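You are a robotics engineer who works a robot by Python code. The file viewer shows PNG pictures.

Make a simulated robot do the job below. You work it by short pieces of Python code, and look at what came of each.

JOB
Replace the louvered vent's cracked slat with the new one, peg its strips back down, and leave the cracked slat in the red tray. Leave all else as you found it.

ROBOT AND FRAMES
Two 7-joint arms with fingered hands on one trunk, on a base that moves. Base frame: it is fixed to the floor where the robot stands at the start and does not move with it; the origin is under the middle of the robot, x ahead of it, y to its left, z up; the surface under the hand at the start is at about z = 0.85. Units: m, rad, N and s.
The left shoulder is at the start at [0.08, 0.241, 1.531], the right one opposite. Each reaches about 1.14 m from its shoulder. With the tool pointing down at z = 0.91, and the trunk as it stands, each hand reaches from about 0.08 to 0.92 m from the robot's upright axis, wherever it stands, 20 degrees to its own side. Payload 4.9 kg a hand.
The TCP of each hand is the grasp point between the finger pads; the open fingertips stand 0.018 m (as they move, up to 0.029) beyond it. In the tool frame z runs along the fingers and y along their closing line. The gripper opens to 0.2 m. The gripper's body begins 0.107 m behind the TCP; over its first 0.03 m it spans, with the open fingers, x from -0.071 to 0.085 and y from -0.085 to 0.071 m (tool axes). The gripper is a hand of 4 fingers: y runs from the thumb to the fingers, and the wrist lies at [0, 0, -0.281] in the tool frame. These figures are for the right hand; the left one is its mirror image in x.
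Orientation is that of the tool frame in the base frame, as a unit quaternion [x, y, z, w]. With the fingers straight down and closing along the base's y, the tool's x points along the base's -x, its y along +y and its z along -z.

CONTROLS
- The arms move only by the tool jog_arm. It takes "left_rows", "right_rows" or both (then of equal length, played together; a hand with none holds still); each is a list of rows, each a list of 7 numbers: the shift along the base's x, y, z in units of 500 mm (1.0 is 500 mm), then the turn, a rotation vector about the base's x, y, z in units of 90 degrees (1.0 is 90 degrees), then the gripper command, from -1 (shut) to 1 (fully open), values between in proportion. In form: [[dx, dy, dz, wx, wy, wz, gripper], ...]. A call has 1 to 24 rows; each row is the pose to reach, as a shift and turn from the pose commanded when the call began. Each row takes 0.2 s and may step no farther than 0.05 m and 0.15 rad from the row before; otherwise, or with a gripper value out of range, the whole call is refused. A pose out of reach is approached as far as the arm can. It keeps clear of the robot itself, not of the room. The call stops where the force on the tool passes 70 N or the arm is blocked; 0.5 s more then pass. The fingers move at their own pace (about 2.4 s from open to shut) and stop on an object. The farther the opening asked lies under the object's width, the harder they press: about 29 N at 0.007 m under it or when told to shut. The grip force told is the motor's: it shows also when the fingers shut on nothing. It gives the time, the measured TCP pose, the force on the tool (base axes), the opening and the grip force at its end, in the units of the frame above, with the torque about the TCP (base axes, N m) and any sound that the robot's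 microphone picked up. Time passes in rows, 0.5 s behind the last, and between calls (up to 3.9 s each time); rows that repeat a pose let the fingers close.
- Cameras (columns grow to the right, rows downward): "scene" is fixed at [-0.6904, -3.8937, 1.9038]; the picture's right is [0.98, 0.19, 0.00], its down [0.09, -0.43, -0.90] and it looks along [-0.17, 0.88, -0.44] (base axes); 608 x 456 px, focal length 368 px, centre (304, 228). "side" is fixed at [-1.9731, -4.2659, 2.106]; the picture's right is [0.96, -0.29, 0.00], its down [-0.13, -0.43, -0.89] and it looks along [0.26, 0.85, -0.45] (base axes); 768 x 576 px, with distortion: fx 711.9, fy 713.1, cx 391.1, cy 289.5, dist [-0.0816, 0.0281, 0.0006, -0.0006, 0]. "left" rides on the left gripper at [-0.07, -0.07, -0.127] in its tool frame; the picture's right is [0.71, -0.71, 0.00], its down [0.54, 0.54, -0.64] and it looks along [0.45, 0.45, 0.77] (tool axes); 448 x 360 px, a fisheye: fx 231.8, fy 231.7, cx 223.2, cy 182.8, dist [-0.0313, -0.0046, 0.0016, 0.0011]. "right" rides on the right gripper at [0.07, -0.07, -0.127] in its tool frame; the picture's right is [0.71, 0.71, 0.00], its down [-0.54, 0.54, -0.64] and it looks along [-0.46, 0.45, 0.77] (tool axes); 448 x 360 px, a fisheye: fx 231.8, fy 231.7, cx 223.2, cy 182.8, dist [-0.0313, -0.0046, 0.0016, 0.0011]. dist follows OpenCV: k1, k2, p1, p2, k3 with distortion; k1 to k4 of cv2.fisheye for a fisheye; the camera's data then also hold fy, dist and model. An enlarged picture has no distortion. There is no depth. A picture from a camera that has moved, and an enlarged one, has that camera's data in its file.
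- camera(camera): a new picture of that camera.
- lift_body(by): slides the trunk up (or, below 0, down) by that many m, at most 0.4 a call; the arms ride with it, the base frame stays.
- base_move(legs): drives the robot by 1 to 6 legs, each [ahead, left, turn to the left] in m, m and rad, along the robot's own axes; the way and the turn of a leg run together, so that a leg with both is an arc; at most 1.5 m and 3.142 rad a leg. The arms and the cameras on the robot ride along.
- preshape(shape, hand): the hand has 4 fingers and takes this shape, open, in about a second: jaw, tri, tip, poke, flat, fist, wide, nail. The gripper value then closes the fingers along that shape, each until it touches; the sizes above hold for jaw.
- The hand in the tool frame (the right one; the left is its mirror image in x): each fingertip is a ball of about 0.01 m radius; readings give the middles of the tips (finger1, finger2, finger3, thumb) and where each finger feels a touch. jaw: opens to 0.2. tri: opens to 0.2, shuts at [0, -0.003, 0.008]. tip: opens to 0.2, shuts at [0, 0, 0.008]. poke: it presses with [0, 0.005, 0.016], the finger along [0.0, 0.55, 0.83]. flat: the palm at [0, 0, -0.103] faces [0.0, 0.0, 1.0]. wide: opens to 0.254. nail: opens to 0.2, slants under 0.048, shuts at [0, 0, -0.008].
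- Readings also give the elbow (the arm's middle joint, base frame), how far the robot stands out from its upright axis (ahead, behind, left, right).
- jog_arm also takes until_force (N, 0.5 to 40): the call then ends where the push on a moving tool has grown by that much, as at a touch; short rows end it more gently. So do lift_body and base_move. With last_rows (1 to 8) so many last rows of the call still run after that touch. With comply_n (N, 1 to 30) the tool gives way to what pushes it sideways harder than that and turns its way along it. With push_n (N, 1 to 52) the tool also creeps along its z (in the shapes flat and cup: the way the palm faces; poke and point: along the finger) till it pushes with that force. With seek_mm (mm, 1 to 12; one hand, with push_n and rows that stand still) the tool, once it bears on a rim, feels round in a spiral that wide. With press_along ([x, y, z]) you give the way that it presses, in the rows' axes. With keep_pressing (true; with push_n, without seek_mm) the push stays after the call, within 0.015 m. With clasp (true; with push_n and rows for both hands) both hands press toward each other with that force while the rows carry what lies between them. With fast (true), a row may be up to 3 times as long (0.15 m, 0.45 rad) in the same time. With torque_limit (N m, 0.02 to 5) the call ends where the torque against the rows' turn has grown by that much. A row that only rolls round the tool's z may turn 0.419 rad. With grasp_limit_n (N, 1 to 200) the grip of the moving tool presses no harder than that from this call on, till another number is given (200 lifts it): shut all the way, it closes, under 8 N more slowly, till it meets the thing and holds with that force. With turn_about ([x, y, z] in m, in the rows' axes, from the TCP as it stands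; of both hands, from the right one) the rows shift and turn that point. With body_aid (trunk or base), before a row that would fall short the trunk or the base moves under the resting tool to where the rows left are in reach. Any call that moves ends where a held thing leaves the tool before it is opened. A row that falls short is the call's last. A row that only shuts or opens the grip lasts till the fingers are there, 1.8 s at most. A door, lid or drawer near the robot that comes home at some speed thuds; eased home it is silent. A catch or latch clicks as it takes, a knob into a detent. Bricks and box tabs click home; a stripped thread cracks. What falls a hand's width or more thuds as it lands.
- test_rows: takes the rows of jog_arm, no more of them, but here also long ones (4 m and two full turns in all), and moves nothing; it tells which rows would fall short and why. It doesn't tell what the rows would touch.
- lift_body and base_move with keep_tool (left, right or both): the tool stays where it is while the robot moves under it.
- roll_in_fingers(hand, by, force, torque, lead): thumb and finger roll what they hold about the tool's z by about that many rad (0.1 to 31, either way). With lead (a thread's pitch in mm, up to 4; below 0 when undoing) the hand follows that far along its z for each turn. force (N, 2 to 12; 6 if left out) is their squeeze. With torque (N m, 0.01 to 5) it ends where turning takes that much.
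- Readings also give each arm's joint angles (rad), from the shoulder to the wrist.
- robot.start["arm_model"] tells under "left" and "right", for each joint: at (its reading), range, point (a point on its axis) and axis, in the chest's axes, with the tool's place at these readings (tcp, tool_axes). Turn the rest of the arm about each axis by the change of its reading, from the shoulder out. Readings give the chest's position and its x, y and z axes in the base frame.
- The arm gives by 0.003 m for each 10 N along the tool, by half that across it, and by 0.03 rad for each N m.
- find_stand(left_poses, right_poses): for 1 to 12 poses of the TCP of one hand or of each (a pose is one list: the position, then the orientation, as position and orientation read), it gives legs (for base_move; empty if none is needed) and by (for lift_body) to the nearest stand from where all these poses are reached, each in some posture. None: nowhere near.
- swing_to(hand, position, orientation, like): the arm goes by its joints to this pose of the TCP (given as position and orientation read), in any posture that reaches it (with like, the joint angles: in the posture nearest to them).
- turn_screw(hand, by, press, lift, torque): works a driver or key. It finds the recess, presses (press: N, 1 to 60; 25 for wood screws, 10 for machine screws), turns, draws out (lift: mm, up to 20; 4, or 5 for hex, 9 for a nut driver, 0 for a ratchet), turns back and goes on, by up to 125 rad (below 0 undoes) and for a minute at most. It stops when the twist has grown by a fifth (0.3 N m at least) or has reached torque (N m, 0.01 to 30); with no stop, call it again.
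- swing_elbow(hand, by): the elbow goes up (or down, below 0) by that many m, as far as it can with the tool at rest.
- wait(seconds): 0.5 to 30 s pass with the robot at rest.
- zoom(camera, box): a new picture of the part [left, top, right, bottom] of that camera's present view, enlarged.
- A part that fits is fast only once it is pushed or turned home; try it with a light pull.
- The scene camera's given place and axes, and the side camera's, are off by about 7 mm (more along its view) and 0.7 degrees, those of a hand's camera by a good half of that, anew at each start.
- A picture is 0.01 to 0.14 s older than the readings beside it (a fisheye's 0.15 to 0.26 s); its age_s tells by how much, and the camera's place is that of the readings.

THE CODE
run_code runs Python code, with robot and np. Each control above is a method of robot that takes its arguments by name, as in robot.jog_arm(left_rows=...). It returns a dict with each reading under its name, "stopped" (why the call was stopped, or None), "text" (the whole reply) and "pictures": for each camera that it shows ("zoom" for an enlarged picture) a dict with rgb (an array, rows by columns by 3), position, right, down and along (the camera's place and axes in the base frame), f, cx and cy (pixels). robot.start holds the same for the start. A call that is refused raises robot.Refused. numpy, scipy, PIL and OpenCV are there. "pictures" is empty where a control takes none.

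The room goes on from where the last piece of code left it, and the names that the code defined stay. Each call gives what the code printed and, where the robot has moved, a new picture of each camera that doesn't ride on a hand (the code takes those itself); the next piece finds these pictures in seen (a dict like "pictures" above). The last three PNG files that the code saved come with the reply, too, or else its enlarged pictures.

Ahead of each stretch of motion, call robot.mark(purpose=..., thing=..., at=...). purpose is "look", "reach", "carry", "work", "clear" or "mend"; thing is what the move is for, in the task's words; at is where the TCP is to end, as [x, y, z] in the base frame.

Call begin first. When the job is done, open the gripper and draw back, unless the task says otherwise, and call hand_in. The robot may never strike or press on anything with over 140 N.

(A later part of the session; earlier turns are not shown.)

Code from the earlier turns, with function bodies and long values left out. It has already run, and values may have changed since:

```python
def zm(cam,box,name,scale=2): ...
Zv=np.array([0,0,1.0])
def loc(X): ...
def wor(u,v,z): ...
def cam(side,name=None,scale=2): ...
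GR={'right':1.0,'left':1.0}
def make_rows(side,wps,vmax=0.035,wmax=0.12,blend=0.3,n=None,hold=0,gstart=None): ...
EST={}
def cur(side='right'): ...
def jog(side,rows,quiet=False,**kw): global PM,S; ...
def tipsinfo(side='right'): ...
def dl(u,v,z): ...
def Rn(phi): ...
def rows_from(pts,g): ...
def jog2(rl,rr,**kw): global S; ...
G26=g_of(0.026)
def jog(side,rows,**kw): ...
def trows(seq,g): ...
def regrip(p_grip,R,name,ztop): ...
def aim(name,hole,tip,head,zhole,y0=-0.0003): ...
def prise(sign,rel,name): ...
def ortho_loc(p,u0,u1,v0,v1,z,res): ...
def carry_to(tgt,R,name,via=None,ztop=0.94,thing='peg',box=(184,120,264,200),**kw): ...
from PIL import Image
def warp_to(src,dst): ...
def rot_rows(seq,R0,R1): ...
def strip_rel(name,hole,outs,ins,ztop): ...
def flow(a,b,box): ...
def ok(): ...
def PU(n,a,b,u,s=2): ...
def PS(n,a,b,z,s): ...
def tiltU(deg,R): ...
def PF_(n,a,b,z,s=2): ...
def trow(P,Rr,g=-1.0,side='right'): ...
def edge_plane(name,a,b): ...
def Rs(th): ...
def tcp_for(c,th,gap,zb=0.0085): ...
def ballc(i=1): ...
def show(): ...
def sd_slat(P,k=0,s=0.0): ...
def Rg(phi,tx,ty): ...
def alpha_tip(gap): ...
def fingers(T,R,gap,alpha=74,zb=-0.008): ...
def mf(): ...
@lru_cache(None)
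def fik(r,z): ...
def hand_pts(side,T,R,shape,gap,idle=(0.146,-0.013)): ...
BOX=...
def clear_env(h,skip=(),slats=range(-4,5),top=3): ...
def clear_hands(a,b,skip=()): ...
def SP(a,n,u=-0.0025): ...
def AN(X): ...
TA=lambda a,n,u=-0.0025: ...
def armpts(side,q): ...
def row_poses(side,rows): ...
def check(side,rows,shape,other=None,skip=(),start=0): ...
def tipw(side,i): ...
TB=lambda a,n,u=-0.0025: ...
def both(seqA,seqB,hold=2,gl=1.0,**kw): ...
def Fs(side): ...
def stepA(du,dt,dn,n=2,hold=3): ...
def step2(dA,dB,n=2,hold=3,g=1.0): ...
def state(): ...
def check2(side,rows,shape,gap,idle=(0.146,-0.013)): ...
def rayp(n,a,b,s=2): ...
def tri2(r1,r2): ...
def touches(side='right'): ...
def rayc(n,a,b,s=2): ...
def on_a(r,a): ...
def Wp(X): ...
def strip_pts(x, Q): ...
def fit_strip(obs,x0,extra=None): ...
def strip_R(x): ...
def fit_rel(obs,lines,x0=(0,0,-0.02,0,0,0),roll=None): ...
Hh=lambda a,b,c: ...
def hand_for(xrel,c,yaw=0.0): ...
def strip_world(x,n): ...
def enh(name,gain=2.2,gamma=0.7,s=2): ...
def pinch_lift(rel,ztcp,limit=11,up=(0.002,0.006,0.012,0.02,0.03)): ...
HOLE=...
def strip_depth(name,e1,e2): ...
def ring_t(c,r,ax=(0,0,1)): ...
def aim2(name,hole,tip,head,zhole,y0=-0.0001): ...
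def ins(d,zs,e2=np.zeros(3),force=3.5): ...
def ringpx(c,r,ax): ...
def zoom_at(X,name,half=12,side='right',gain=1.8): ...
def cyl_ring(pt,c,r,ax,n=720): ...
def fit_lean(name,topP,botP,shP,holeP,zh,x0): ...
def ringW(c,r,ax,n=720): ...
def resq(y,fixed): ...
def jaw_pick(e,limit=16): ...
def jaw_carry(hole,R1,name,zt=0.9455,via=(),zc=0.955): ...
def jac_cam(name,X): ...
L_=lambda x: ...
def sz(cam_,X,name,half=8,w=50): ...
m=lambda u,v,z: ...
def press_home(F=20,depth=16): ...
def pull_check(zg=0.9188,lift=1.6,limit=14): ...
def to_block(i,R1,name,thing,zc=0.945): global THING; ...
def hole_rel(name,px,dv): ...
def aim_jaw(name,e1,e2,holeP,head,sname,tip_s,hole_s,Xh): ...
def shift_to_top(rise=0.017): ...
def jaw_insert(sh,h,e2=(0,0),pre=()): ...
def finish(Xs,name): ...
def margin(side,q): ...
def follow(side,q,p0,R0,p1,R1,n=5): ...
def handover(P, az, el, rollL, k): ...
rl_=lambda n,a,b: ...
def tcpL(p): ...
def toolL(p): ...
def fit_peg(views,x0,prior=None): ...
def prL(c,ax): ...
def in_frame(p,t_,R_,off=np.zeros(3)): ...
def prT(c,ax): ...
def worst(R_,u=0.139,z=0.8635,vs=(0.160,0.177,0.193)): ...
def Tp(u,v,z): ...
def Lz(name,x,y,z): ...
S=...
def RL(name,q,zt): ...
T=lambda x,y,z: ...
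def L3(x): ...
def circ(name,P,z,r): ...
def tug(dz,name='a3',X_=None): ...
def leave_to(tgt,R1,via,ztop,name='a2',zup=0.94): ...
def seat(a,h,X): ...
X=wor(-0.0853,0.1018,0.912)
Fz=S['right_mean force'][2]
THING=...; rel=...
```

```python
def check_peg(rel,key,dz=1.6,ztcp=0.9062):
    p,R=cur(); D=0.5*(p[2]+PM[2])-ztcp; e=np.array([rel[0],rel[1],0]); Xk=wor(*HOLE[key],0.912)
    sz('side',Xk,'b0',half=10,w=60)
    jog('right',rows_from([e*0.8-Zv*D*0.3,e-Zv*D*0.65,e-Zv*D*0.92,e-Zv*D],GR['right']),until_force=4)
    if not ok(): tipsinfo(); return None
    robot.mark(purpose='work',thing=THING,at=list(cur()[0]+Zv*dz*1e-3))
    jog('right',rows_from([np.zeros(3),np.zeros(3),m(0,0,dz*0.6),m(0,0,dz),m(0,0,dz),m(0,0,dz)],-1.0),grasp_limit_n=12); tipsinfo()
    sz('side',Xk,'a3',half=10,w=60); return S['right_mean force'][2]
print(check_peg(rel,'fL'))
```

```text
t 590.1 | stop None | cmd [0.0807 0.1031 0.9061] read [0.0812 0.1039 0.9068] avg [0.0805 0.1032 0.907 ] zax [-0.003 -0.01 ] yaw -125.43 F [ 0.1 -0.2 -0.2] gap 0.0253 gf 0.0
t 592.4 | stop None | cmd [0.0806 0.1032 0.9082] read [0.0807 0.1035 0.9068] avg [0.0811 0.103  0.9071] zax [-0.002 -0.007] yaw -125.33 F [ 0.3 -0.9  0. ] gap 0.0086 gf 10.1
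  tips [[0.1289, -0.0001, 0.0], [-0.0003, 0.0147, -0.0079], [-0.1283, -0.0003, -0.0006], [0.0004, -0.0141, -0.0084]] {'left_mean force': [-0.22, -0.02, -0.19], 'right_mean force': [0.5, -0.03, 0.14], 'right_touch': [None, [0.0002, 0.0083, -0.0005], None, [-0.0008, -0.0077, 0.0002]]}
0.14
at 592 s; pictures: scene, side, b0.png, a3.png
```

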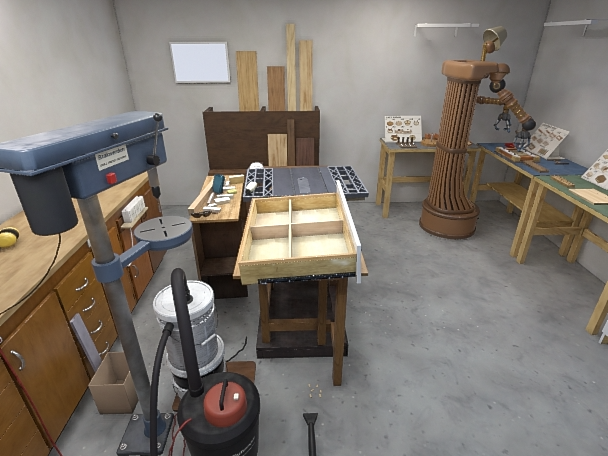

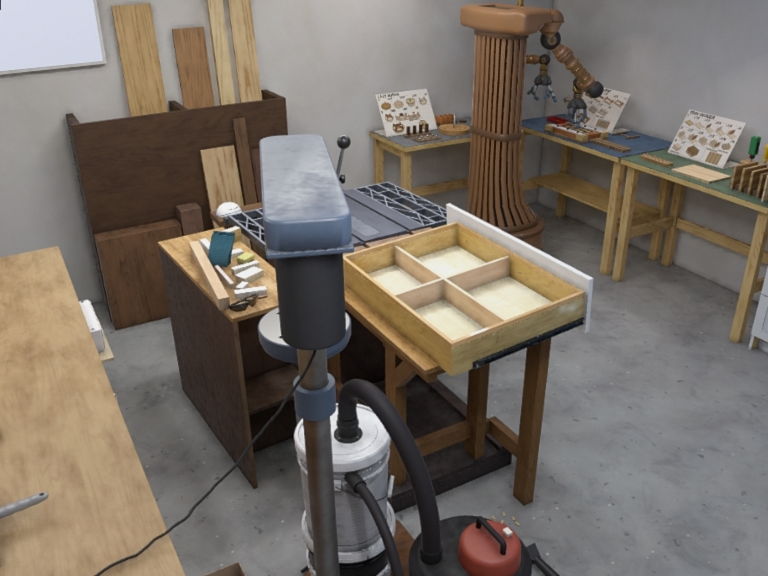

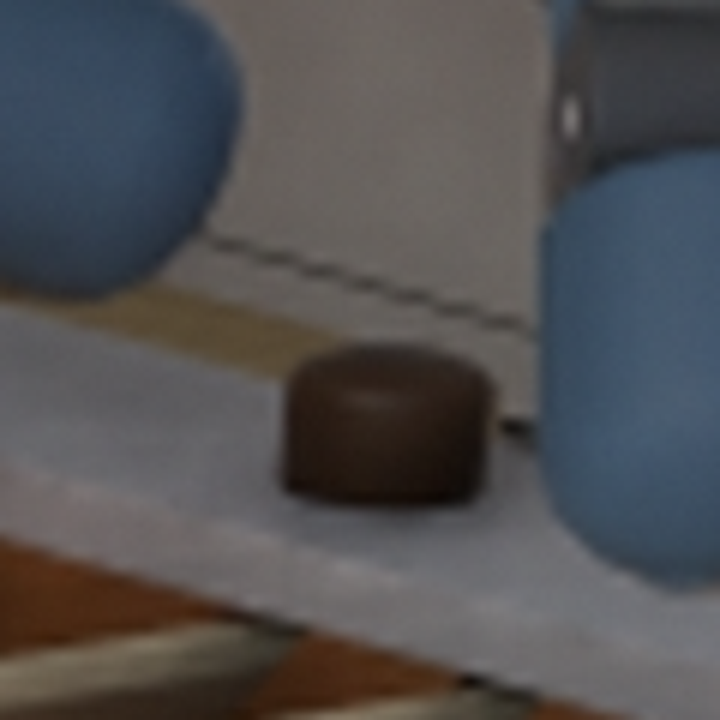

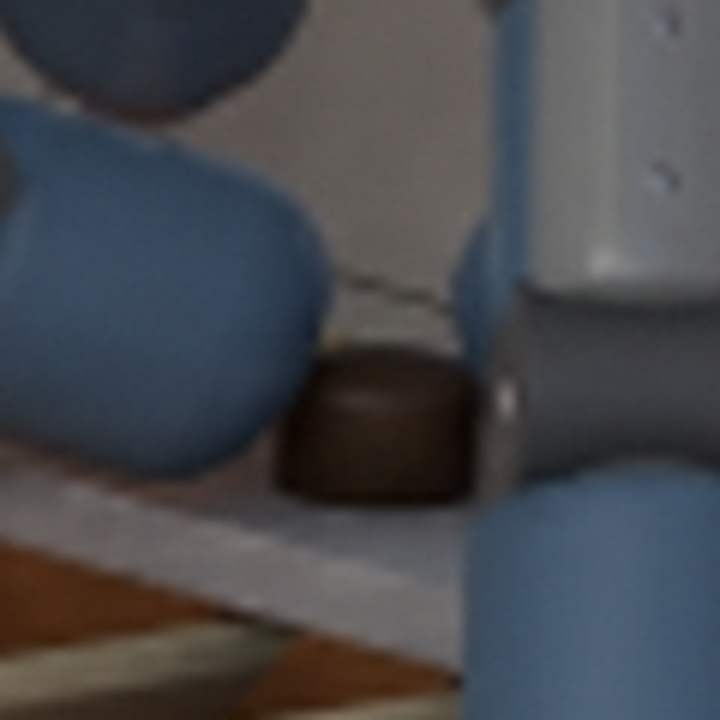

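```python
XfL=wor(*HOLE['fL'],0.912)
tug(1.3,'a1',XfL); Fz=S['right_mean force'][2]; print(Fz,loc(PM))
if Fz<-0.8 and PM[2]<0.9105:
    THING='far middle peg'
    rel=leave_to(wor(*HOLE['fM'],0.922),Rn(30),[],0.9096,zup=0.93)
    sz('side',XfL,'a3',half=10,w=60)
```

```text
t 593.3 | stop None | cmd [0.0809 0.1031 0.9089] read [0.0808 0.1034 0.9076] avg [0.0811 0.1027 0.908 ] zax [-0.002 -0.007] yaw -125.43 F [ 0.1 -0.7 -1.7] gap 0.0074 gf 12.0
  tips [[0.1172, 0.0005, 0.0056], [0.0006, 0.0141, -0.007], [-0.117, -0.0009, 0.0062], [0.0002, -0.0138, -0.0075]] {'left_mean force': [-0.14, 0.16, 0.18], 'right_mean force': [0.89, 0.03, -2.28], 'right_touch': [None, [-0.0005, 0.0076, 0.0006], None, [-0.0013, -0.0074, 0.0004]]}
-2.28 [0.0811 0.1027 0.908 ]
least clearance (np.float64(13.9), 'th2', 'pegfM')
t 596.9 | stop None | cmd [0.0797 0.0028 0.922 ] read [0.081  0.0028 0.9222] avg [0.0798 0.0026 0.9222] zax [-0.005 -0.004] yaw -120.25 F [ 0.1 -0.3 -0.6] gap 0.025 gf 0.0
  tips [[0.1457, -0.0009, -0.0133], [0.0005, 0.0233, -0.0068], [-0.1454, 0.0001, -0.0137], [0.0002, -0.0226, -0.0072]] {'left_mean force': [0.27, 0.01, -0.26], 'right_mean force': [-0.15, 0.2, 0.0]}
peg [0.0788 0.0034 0.9097] r 0.00773 rel [ 0.0002  0.0011 -0.0126] free depth [ 0.0002  0.0015 -0.012 ]
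at 597 s; pictures: scene, side, a1.png, a2.png, a3.png
```

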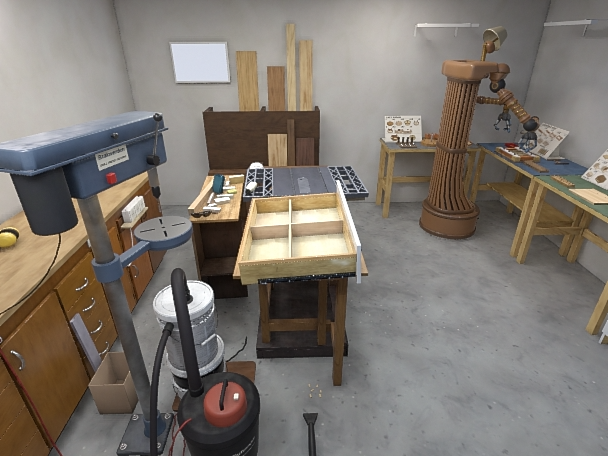

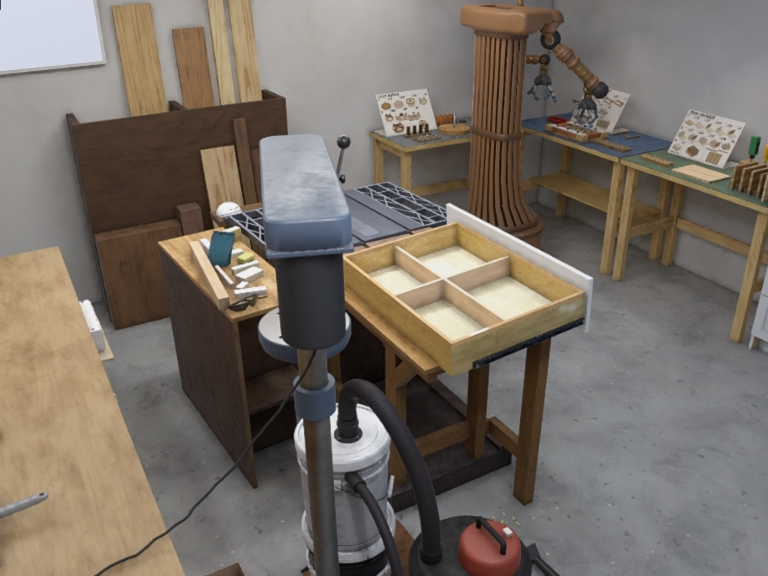

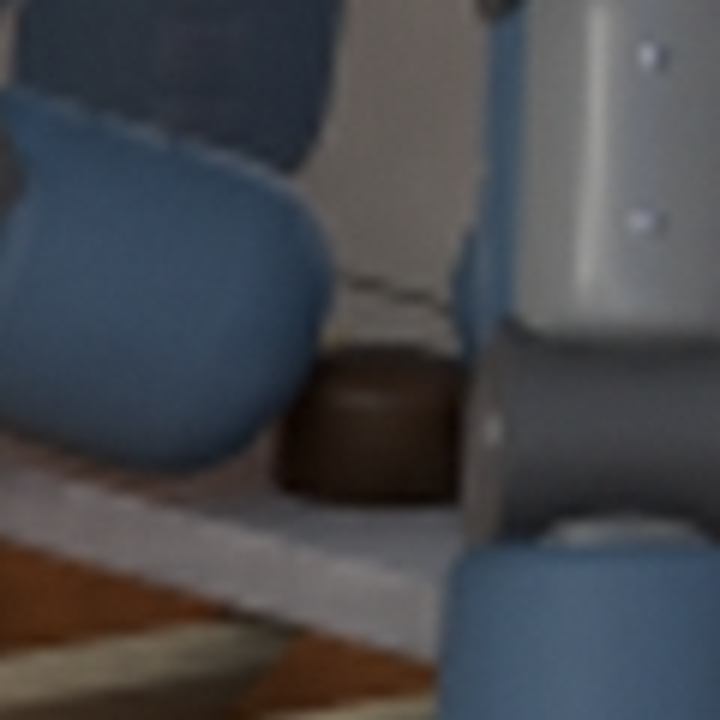

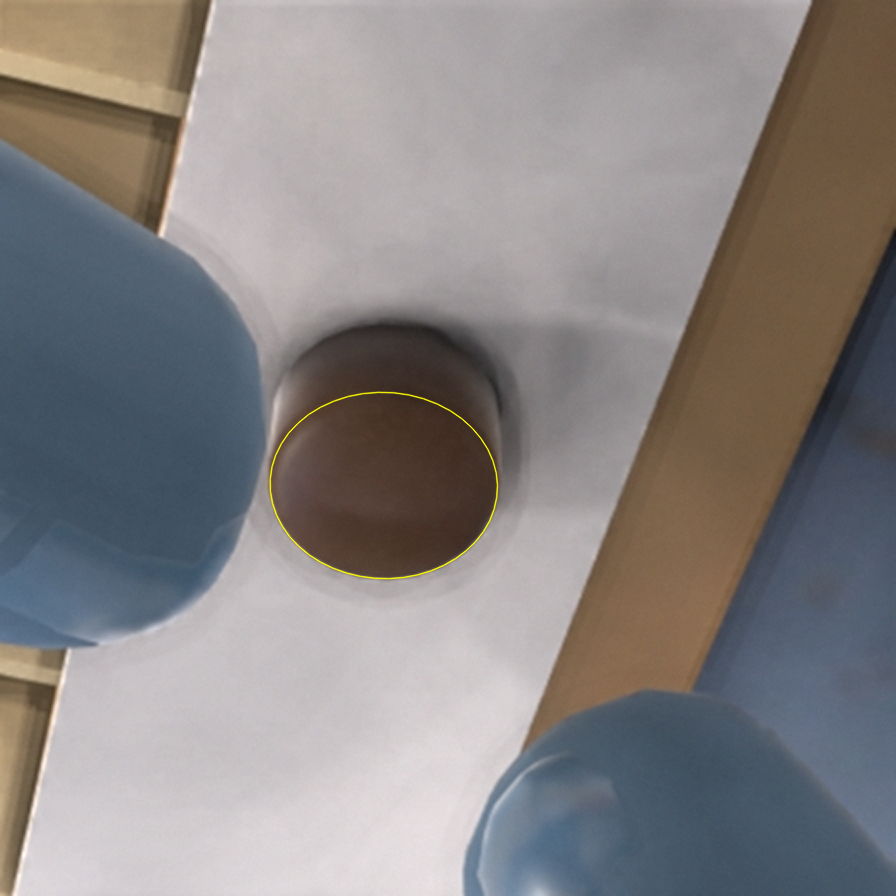

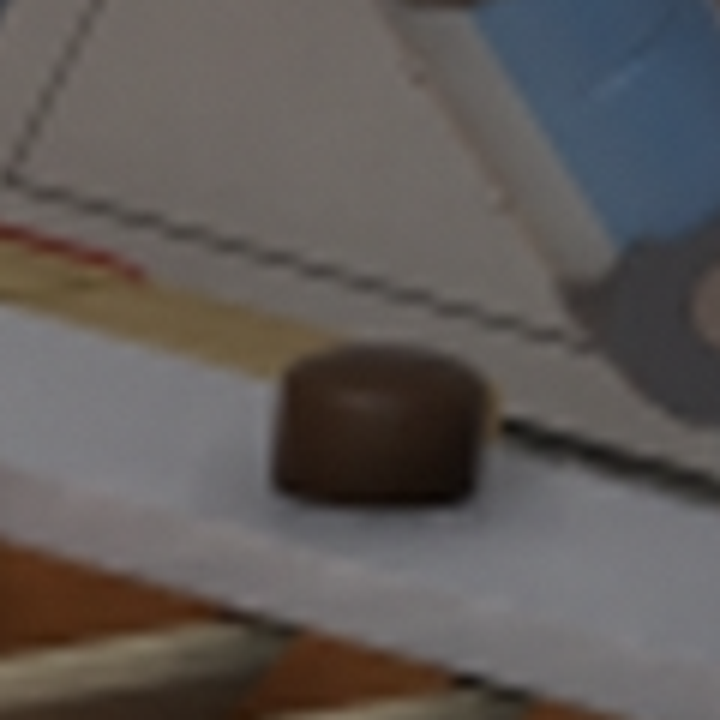

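```python
Fz=check_peg(rel,'fM',dz=2.7); print(Fz,loc(PM))
if Fz is not None and Fz<-0.8 and PM[2]<0.9105:
    THING='far right peg'
    rel=leave_to(wor(*HOLE['fR'],0.922),Rn(30),[],0.9096,zup=0.93)
    sz('side',wor(*HOLE['fM'],0.912),'a3',half=10,w=60)
```

```text
t 598.0 | stop None | cmd [0.08   0.0039 0.9062] read [0.0795 0.0035 0.9063] avg [0.0797 0.0031 0.9062] zax [-0.005 -0.004] yaw -120.25 F [-1.5  0.6  0.2] gap 0.025 gf 0.0
t 600.3 | stop None | cmd [0.0798 0.0035 0.9089] read [0.0818 0.0037 0.9079] avg [0.0807 0.0036 0.9083] zax [-0.004 -0.006] yaw -120.25 F [ 0.6  0.3 -1.7] gap 0.0062 gf 11.3
  tips [[0.1266, -0.0003, 0.0002], [0.0001, 0.0135, -0.0073], [-0.1261, -0.0005, 0.0011], [0.0, -0.0149, -0.0078]] {'left_mean force': [0.22, -0.25, -0.3], 'right_mean force': [0.18, 0.57, -1.55], 'right_touch': [None, [-0.0008, 0.0083, 0.002], None, [-0.0001, -0.0079, 0.0012]]}
-1.55 [0.0807 0.0036 0.9083]
least clearance (np.float64(13.9), 'f22', 'pegfR')
t 603.9 | stop None | cmd [ 0.0795 -0.097   0.922 ] read [ 0.0799 -0.0941  0.9222] avg [ 0.0789 -0.0948  0.9223] zax [-0.004 -0.006] yaw -120.25 F [-1.4  0.3  0.7] gap 0.0259 gf 0.0
  tips [[0.1462, 0.0005, -0.0139], [0.0002, 0.0231, -0.0076], [-0.1456, 0.0, -0.0129], [0.0006, -0.0233, -0.008]] {'left_mean force': [0.06, 0.32, -0.16], 'right_mean force': [-0.06, 0.03, -0.29]}
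peg [ 0.079  -0.0959  0.9098] r 0.0077 rel [ 0.0012 -0.0003 -0.0126] free depth [ 0.0011 -0.0002 -0.0126]
at 604 s; pictures: scene, side, b0.png, a2.png, a3.png
```

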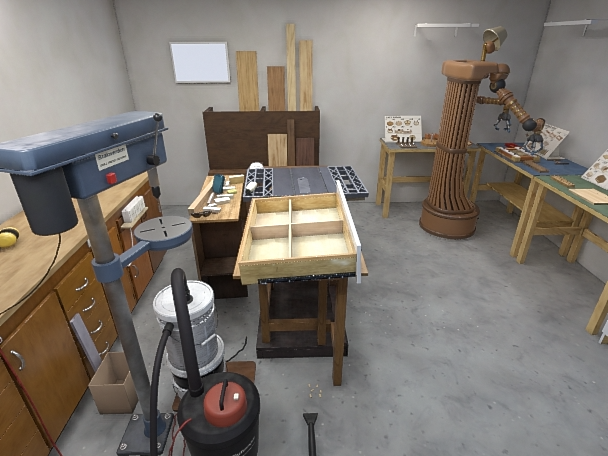

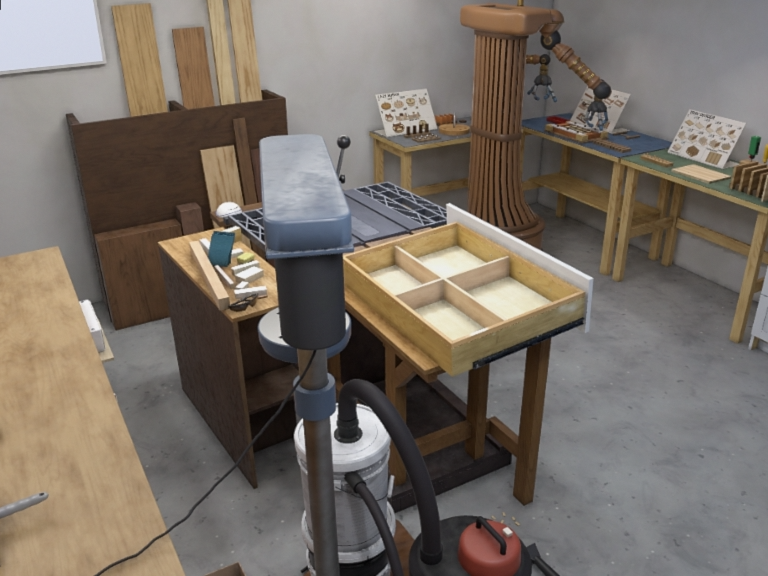

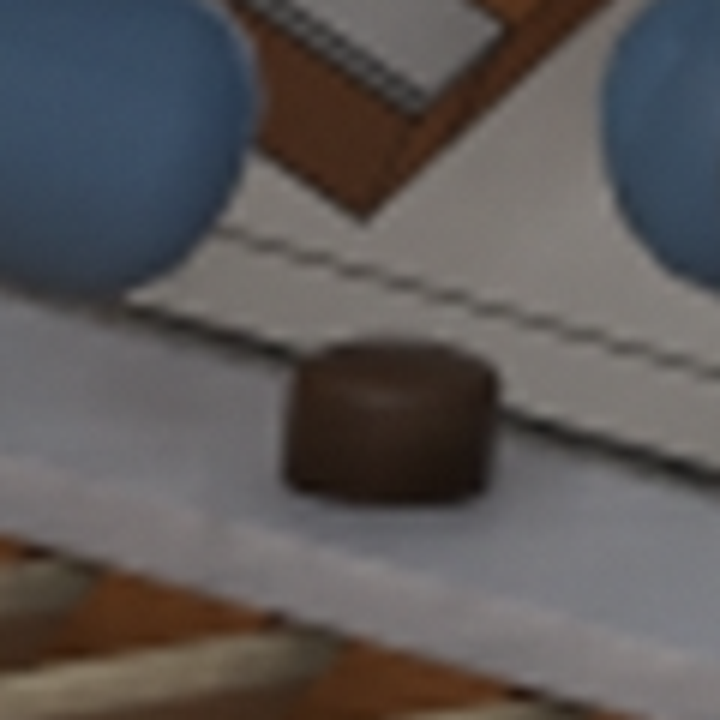

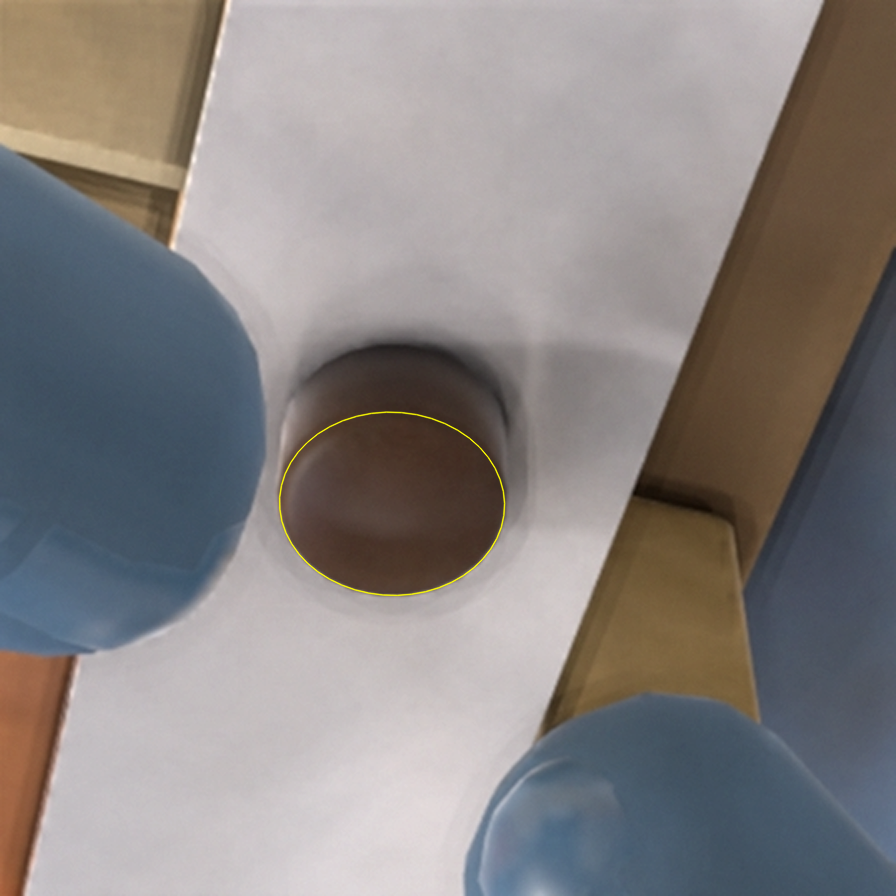

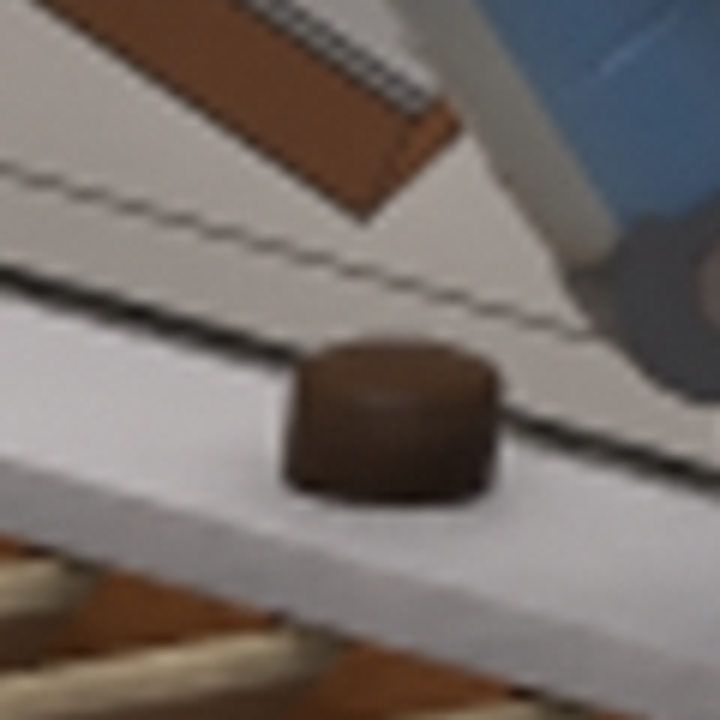

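```python
Fz=check_peg(rel,'fR',dz=2.7,ztcp=0.9056); print(Fz,loc(PM))
```

```text
t 605.0 | stop None | cmd [ 0.0803 -0.0961  0.9055] read [ 0.0815 -0.0949  0.9072] avg [ 0.0812 -0.0953  0.9072] zax [-0.003 -0.008] yaw -120.25 F [0.6 0.4 0.4] gap 0.0259 gf 0.1
t 607.3 | stop None | cmd [ 0.0808 -0.0957  0.9091] read [ 0.0811 -0.0961  0.9071] avg [ 0.0807 -0.0961  0.9076] zax [-0.002 -0.005] yaw -120.09 F [0.5 1.1 0.2] gap 0.0071 gf 9.4
  tips [[0.1309, -0.0002, -0.0016], [0.0011, 0.0141, -0.0068], [-0.131, -0.0001, -0.0025], [0.0001, -0.0142, -0.006]] {'left_mean force': [0.17, -0.15, -0.39], 'right_mean force': [0.2, -0.22, 0.04], 'right_touch': [None, [-0.002, 0.0078, 0.0005], None, [-0.0011, -0.0079, 0.0009]]}
0.04 [ 0.0807 -0.0961  0.9076]
at 607 s; pictures: scene, side, b0.png, a3.png
```

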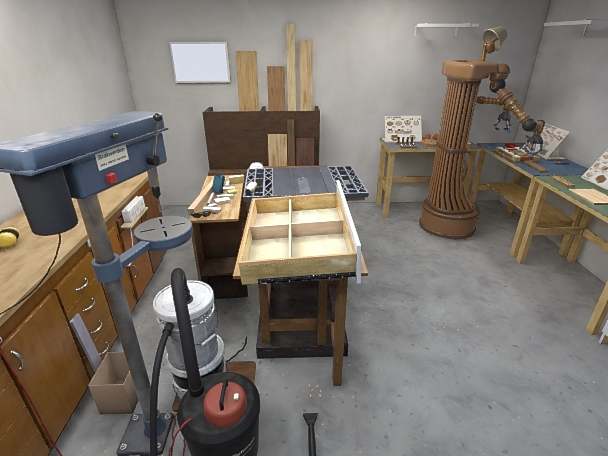

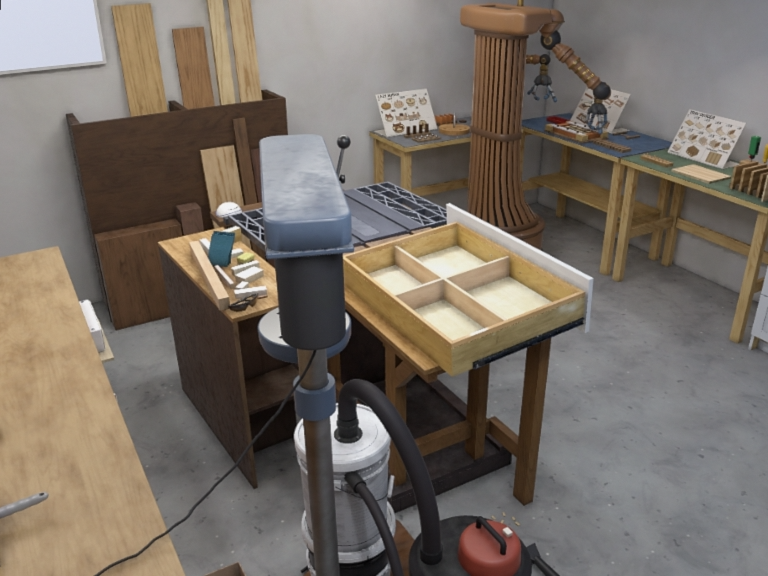

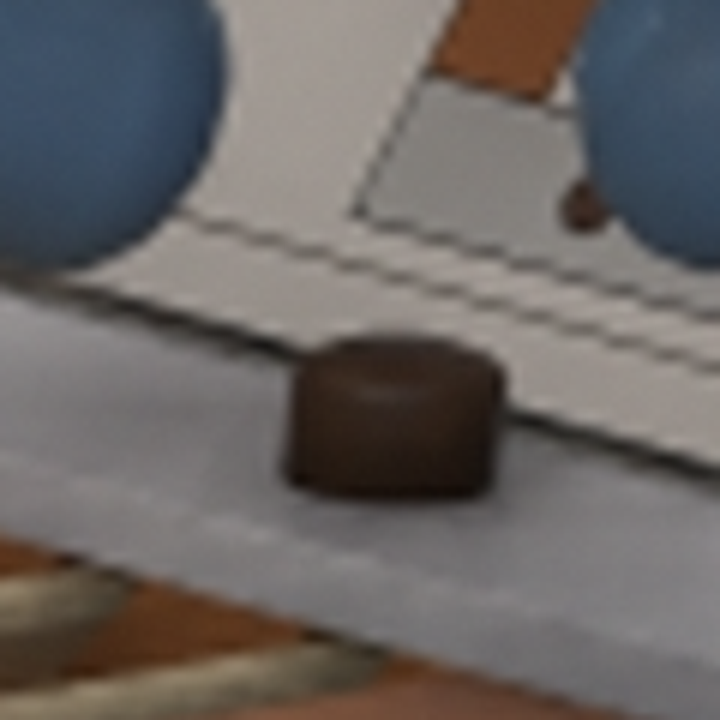

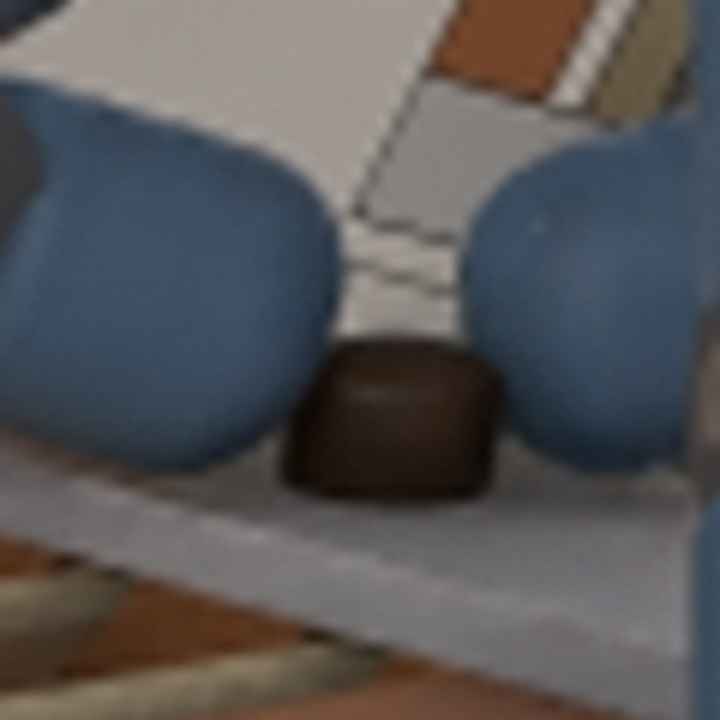

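```python
XfR=wor(*HOLE['fR'],0.912)
tug(1.2,'b0',XfR); Fz=S['right_mean force'][2]; print(Fz,loc(PM))
if Fz<-0.8 and PM[2]<0.9108:
    p,R=cur(); EST['right']=(PM.copy(),R); end=wor(-0.06,-0.20,1.08)
    robot.mark(purpose='clear',thing='louvered vent',at=list(end))
    jog('right',rows_from([np.zeros(3)],G26),quiet=True)
    p,R=cur()
    rr=make_rows('right',[(p+Zv*0.05,R),(end,R,1.0)],vmax=0.03,hold=1)
    pl,Rl=cur('left'); rl=make_rows('left',[(pl+dl(-0.05,0,0.05),Rl,1.0)],n=len(rr))
    print(min(clear_env(hand_pts('right',p_,R_,'nail',g),slats=range(-5,4),top=1)[0] for p_,R_,g in row_poses('right',rr)[2:]))
    t_=robot.test_rows(left_rows=rl,right_rows=rr)['text']; print(t_)
    if t_.startswith('every'):
        jog2(rl,rr)
        zm('side',[548,104,604,146],'a1'); cam('right','a2')
```

```text
t 608.2 | stop None | cmd [ 0.0808 -0.0959  0.9095] read [ 0.0813 -0.0951  0.9089] avg [ 0.0809 -0.0956  0.9087] zax [-0.002 -0.005] yaw -120.09 F [-0.5 -0.3 -2.5] gap 0.006 gf 11.6
  tips [[0.1168, -0.0002, 0.0062], [0.0, 0.0142, -0.007], [-0.1166, -0.0002, 0.006], [0.0001, -0.0142, -0.006]] {'left_mean force': [0.59, 0.22, 0.1], 'right_mean force': [0.36, -0.17, -2.16], 'right_touch': [None, [-0.0016, 0.008, 0.0013], None, [-0.0005, -0.0076, 0.0006]]}
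-2.16 [ 0.0809 -0.0956  0.9087]
(np.float64(59.8), 'th2', 'slat-3')
every row is in reach
left fingertips at the last pose, as now bent (base frame): [[0.597, 0.279, 1.093], [0.597, 0.429, 1.088], [0.533, 0.564, 1.094], [0.533, 0.414, 1.088]]
right fingertips at the last pose, as now bent (base frame): [[0.724, -0.028, 1.093], [0.702, -0.174, 1.089], [0.637, -0.307, 1.094], [0.658, -0.161, 1.088]]
left t 612.9 None cmd [-0.04  0.4   1.08] read [-0.0397  0.4006  1.0799] F [-0.8, 0.1, -0.3] gap 0.2001
right t 612.9 None cmd [-0.06 -0.2   1.08] read [-0.0603 -0.2005  1.0805] F [0.1, -0.5, 0.4] gap 0.1999
at 613 s; pictures: scene, side, b0.png, a1.png, a2.png
```

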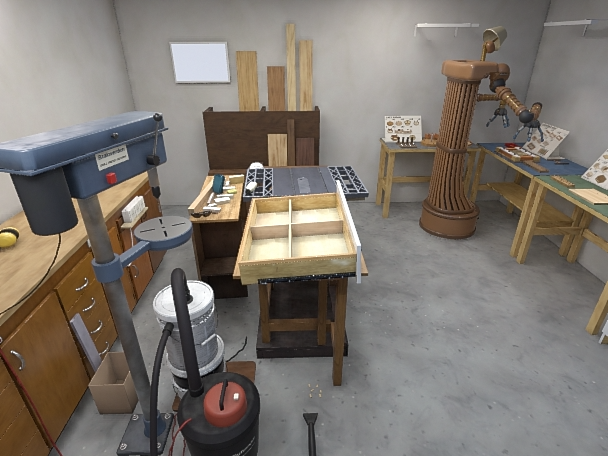

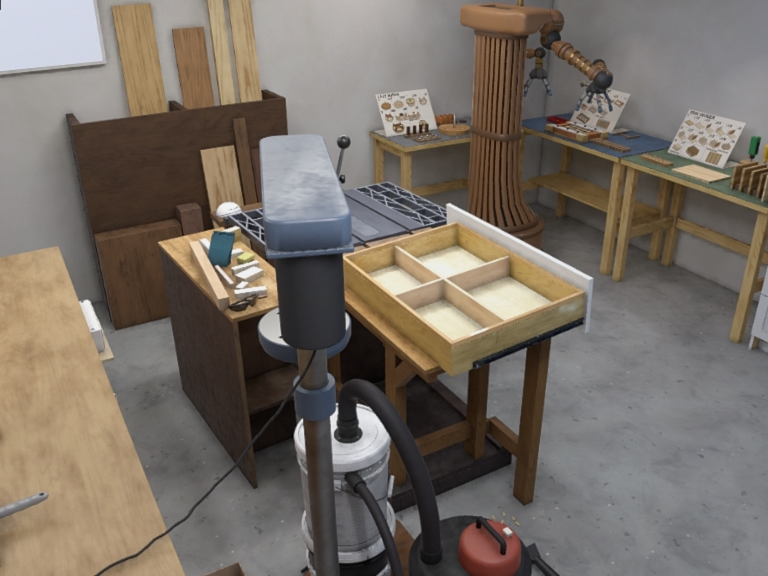

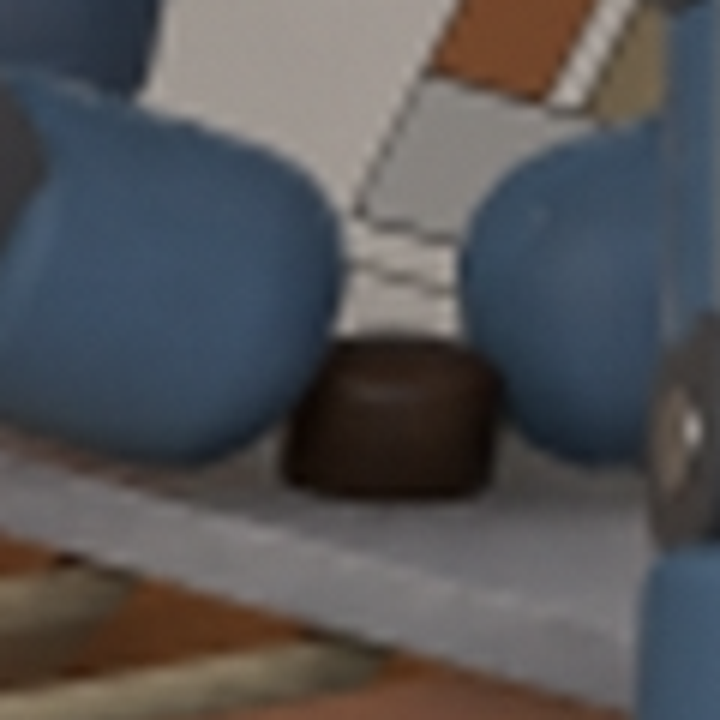

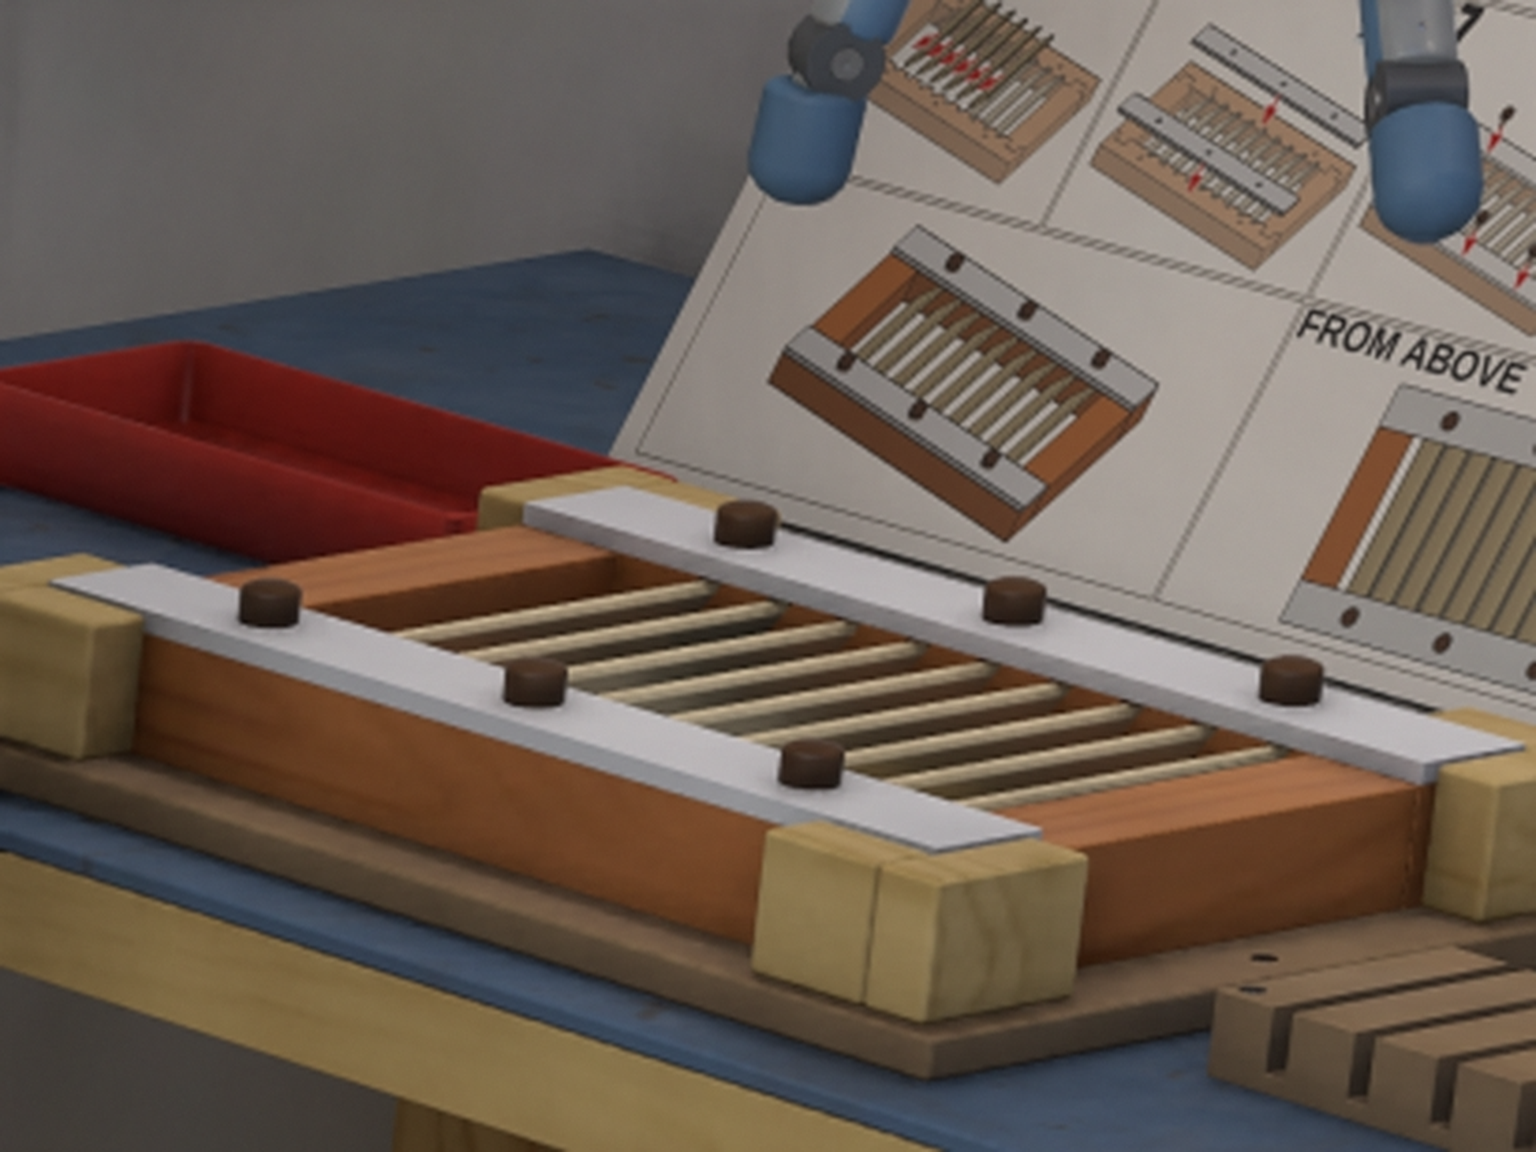

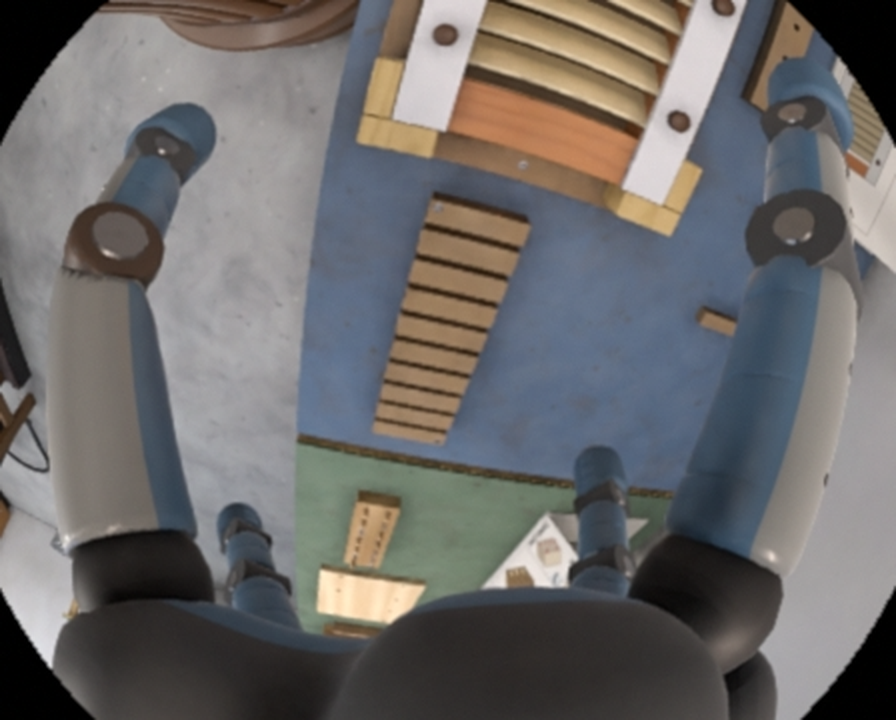

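```python
cam('left','a1')
s0=robot.start['pictures']['side']['rgb']; s1=robot.camera(camera='side')['pictures']['side']['rgb']
box=(500,80,768,210)
ims=[Image.fromarray(a).crop(box).resize((268*5,130*5),Image.LANCZOS) for a in (s0,s1)]
out=Image.new('RGB',(268*5,130*10)); out.paste(ims[0],(0,0)); out.paste(ims[1],(0,650)); out.save('a2.png')
zm('scene',[490,130,560,182],'a3')
```

```text
at 613 s; pictures: a1.png, a2.png, a3.png
```

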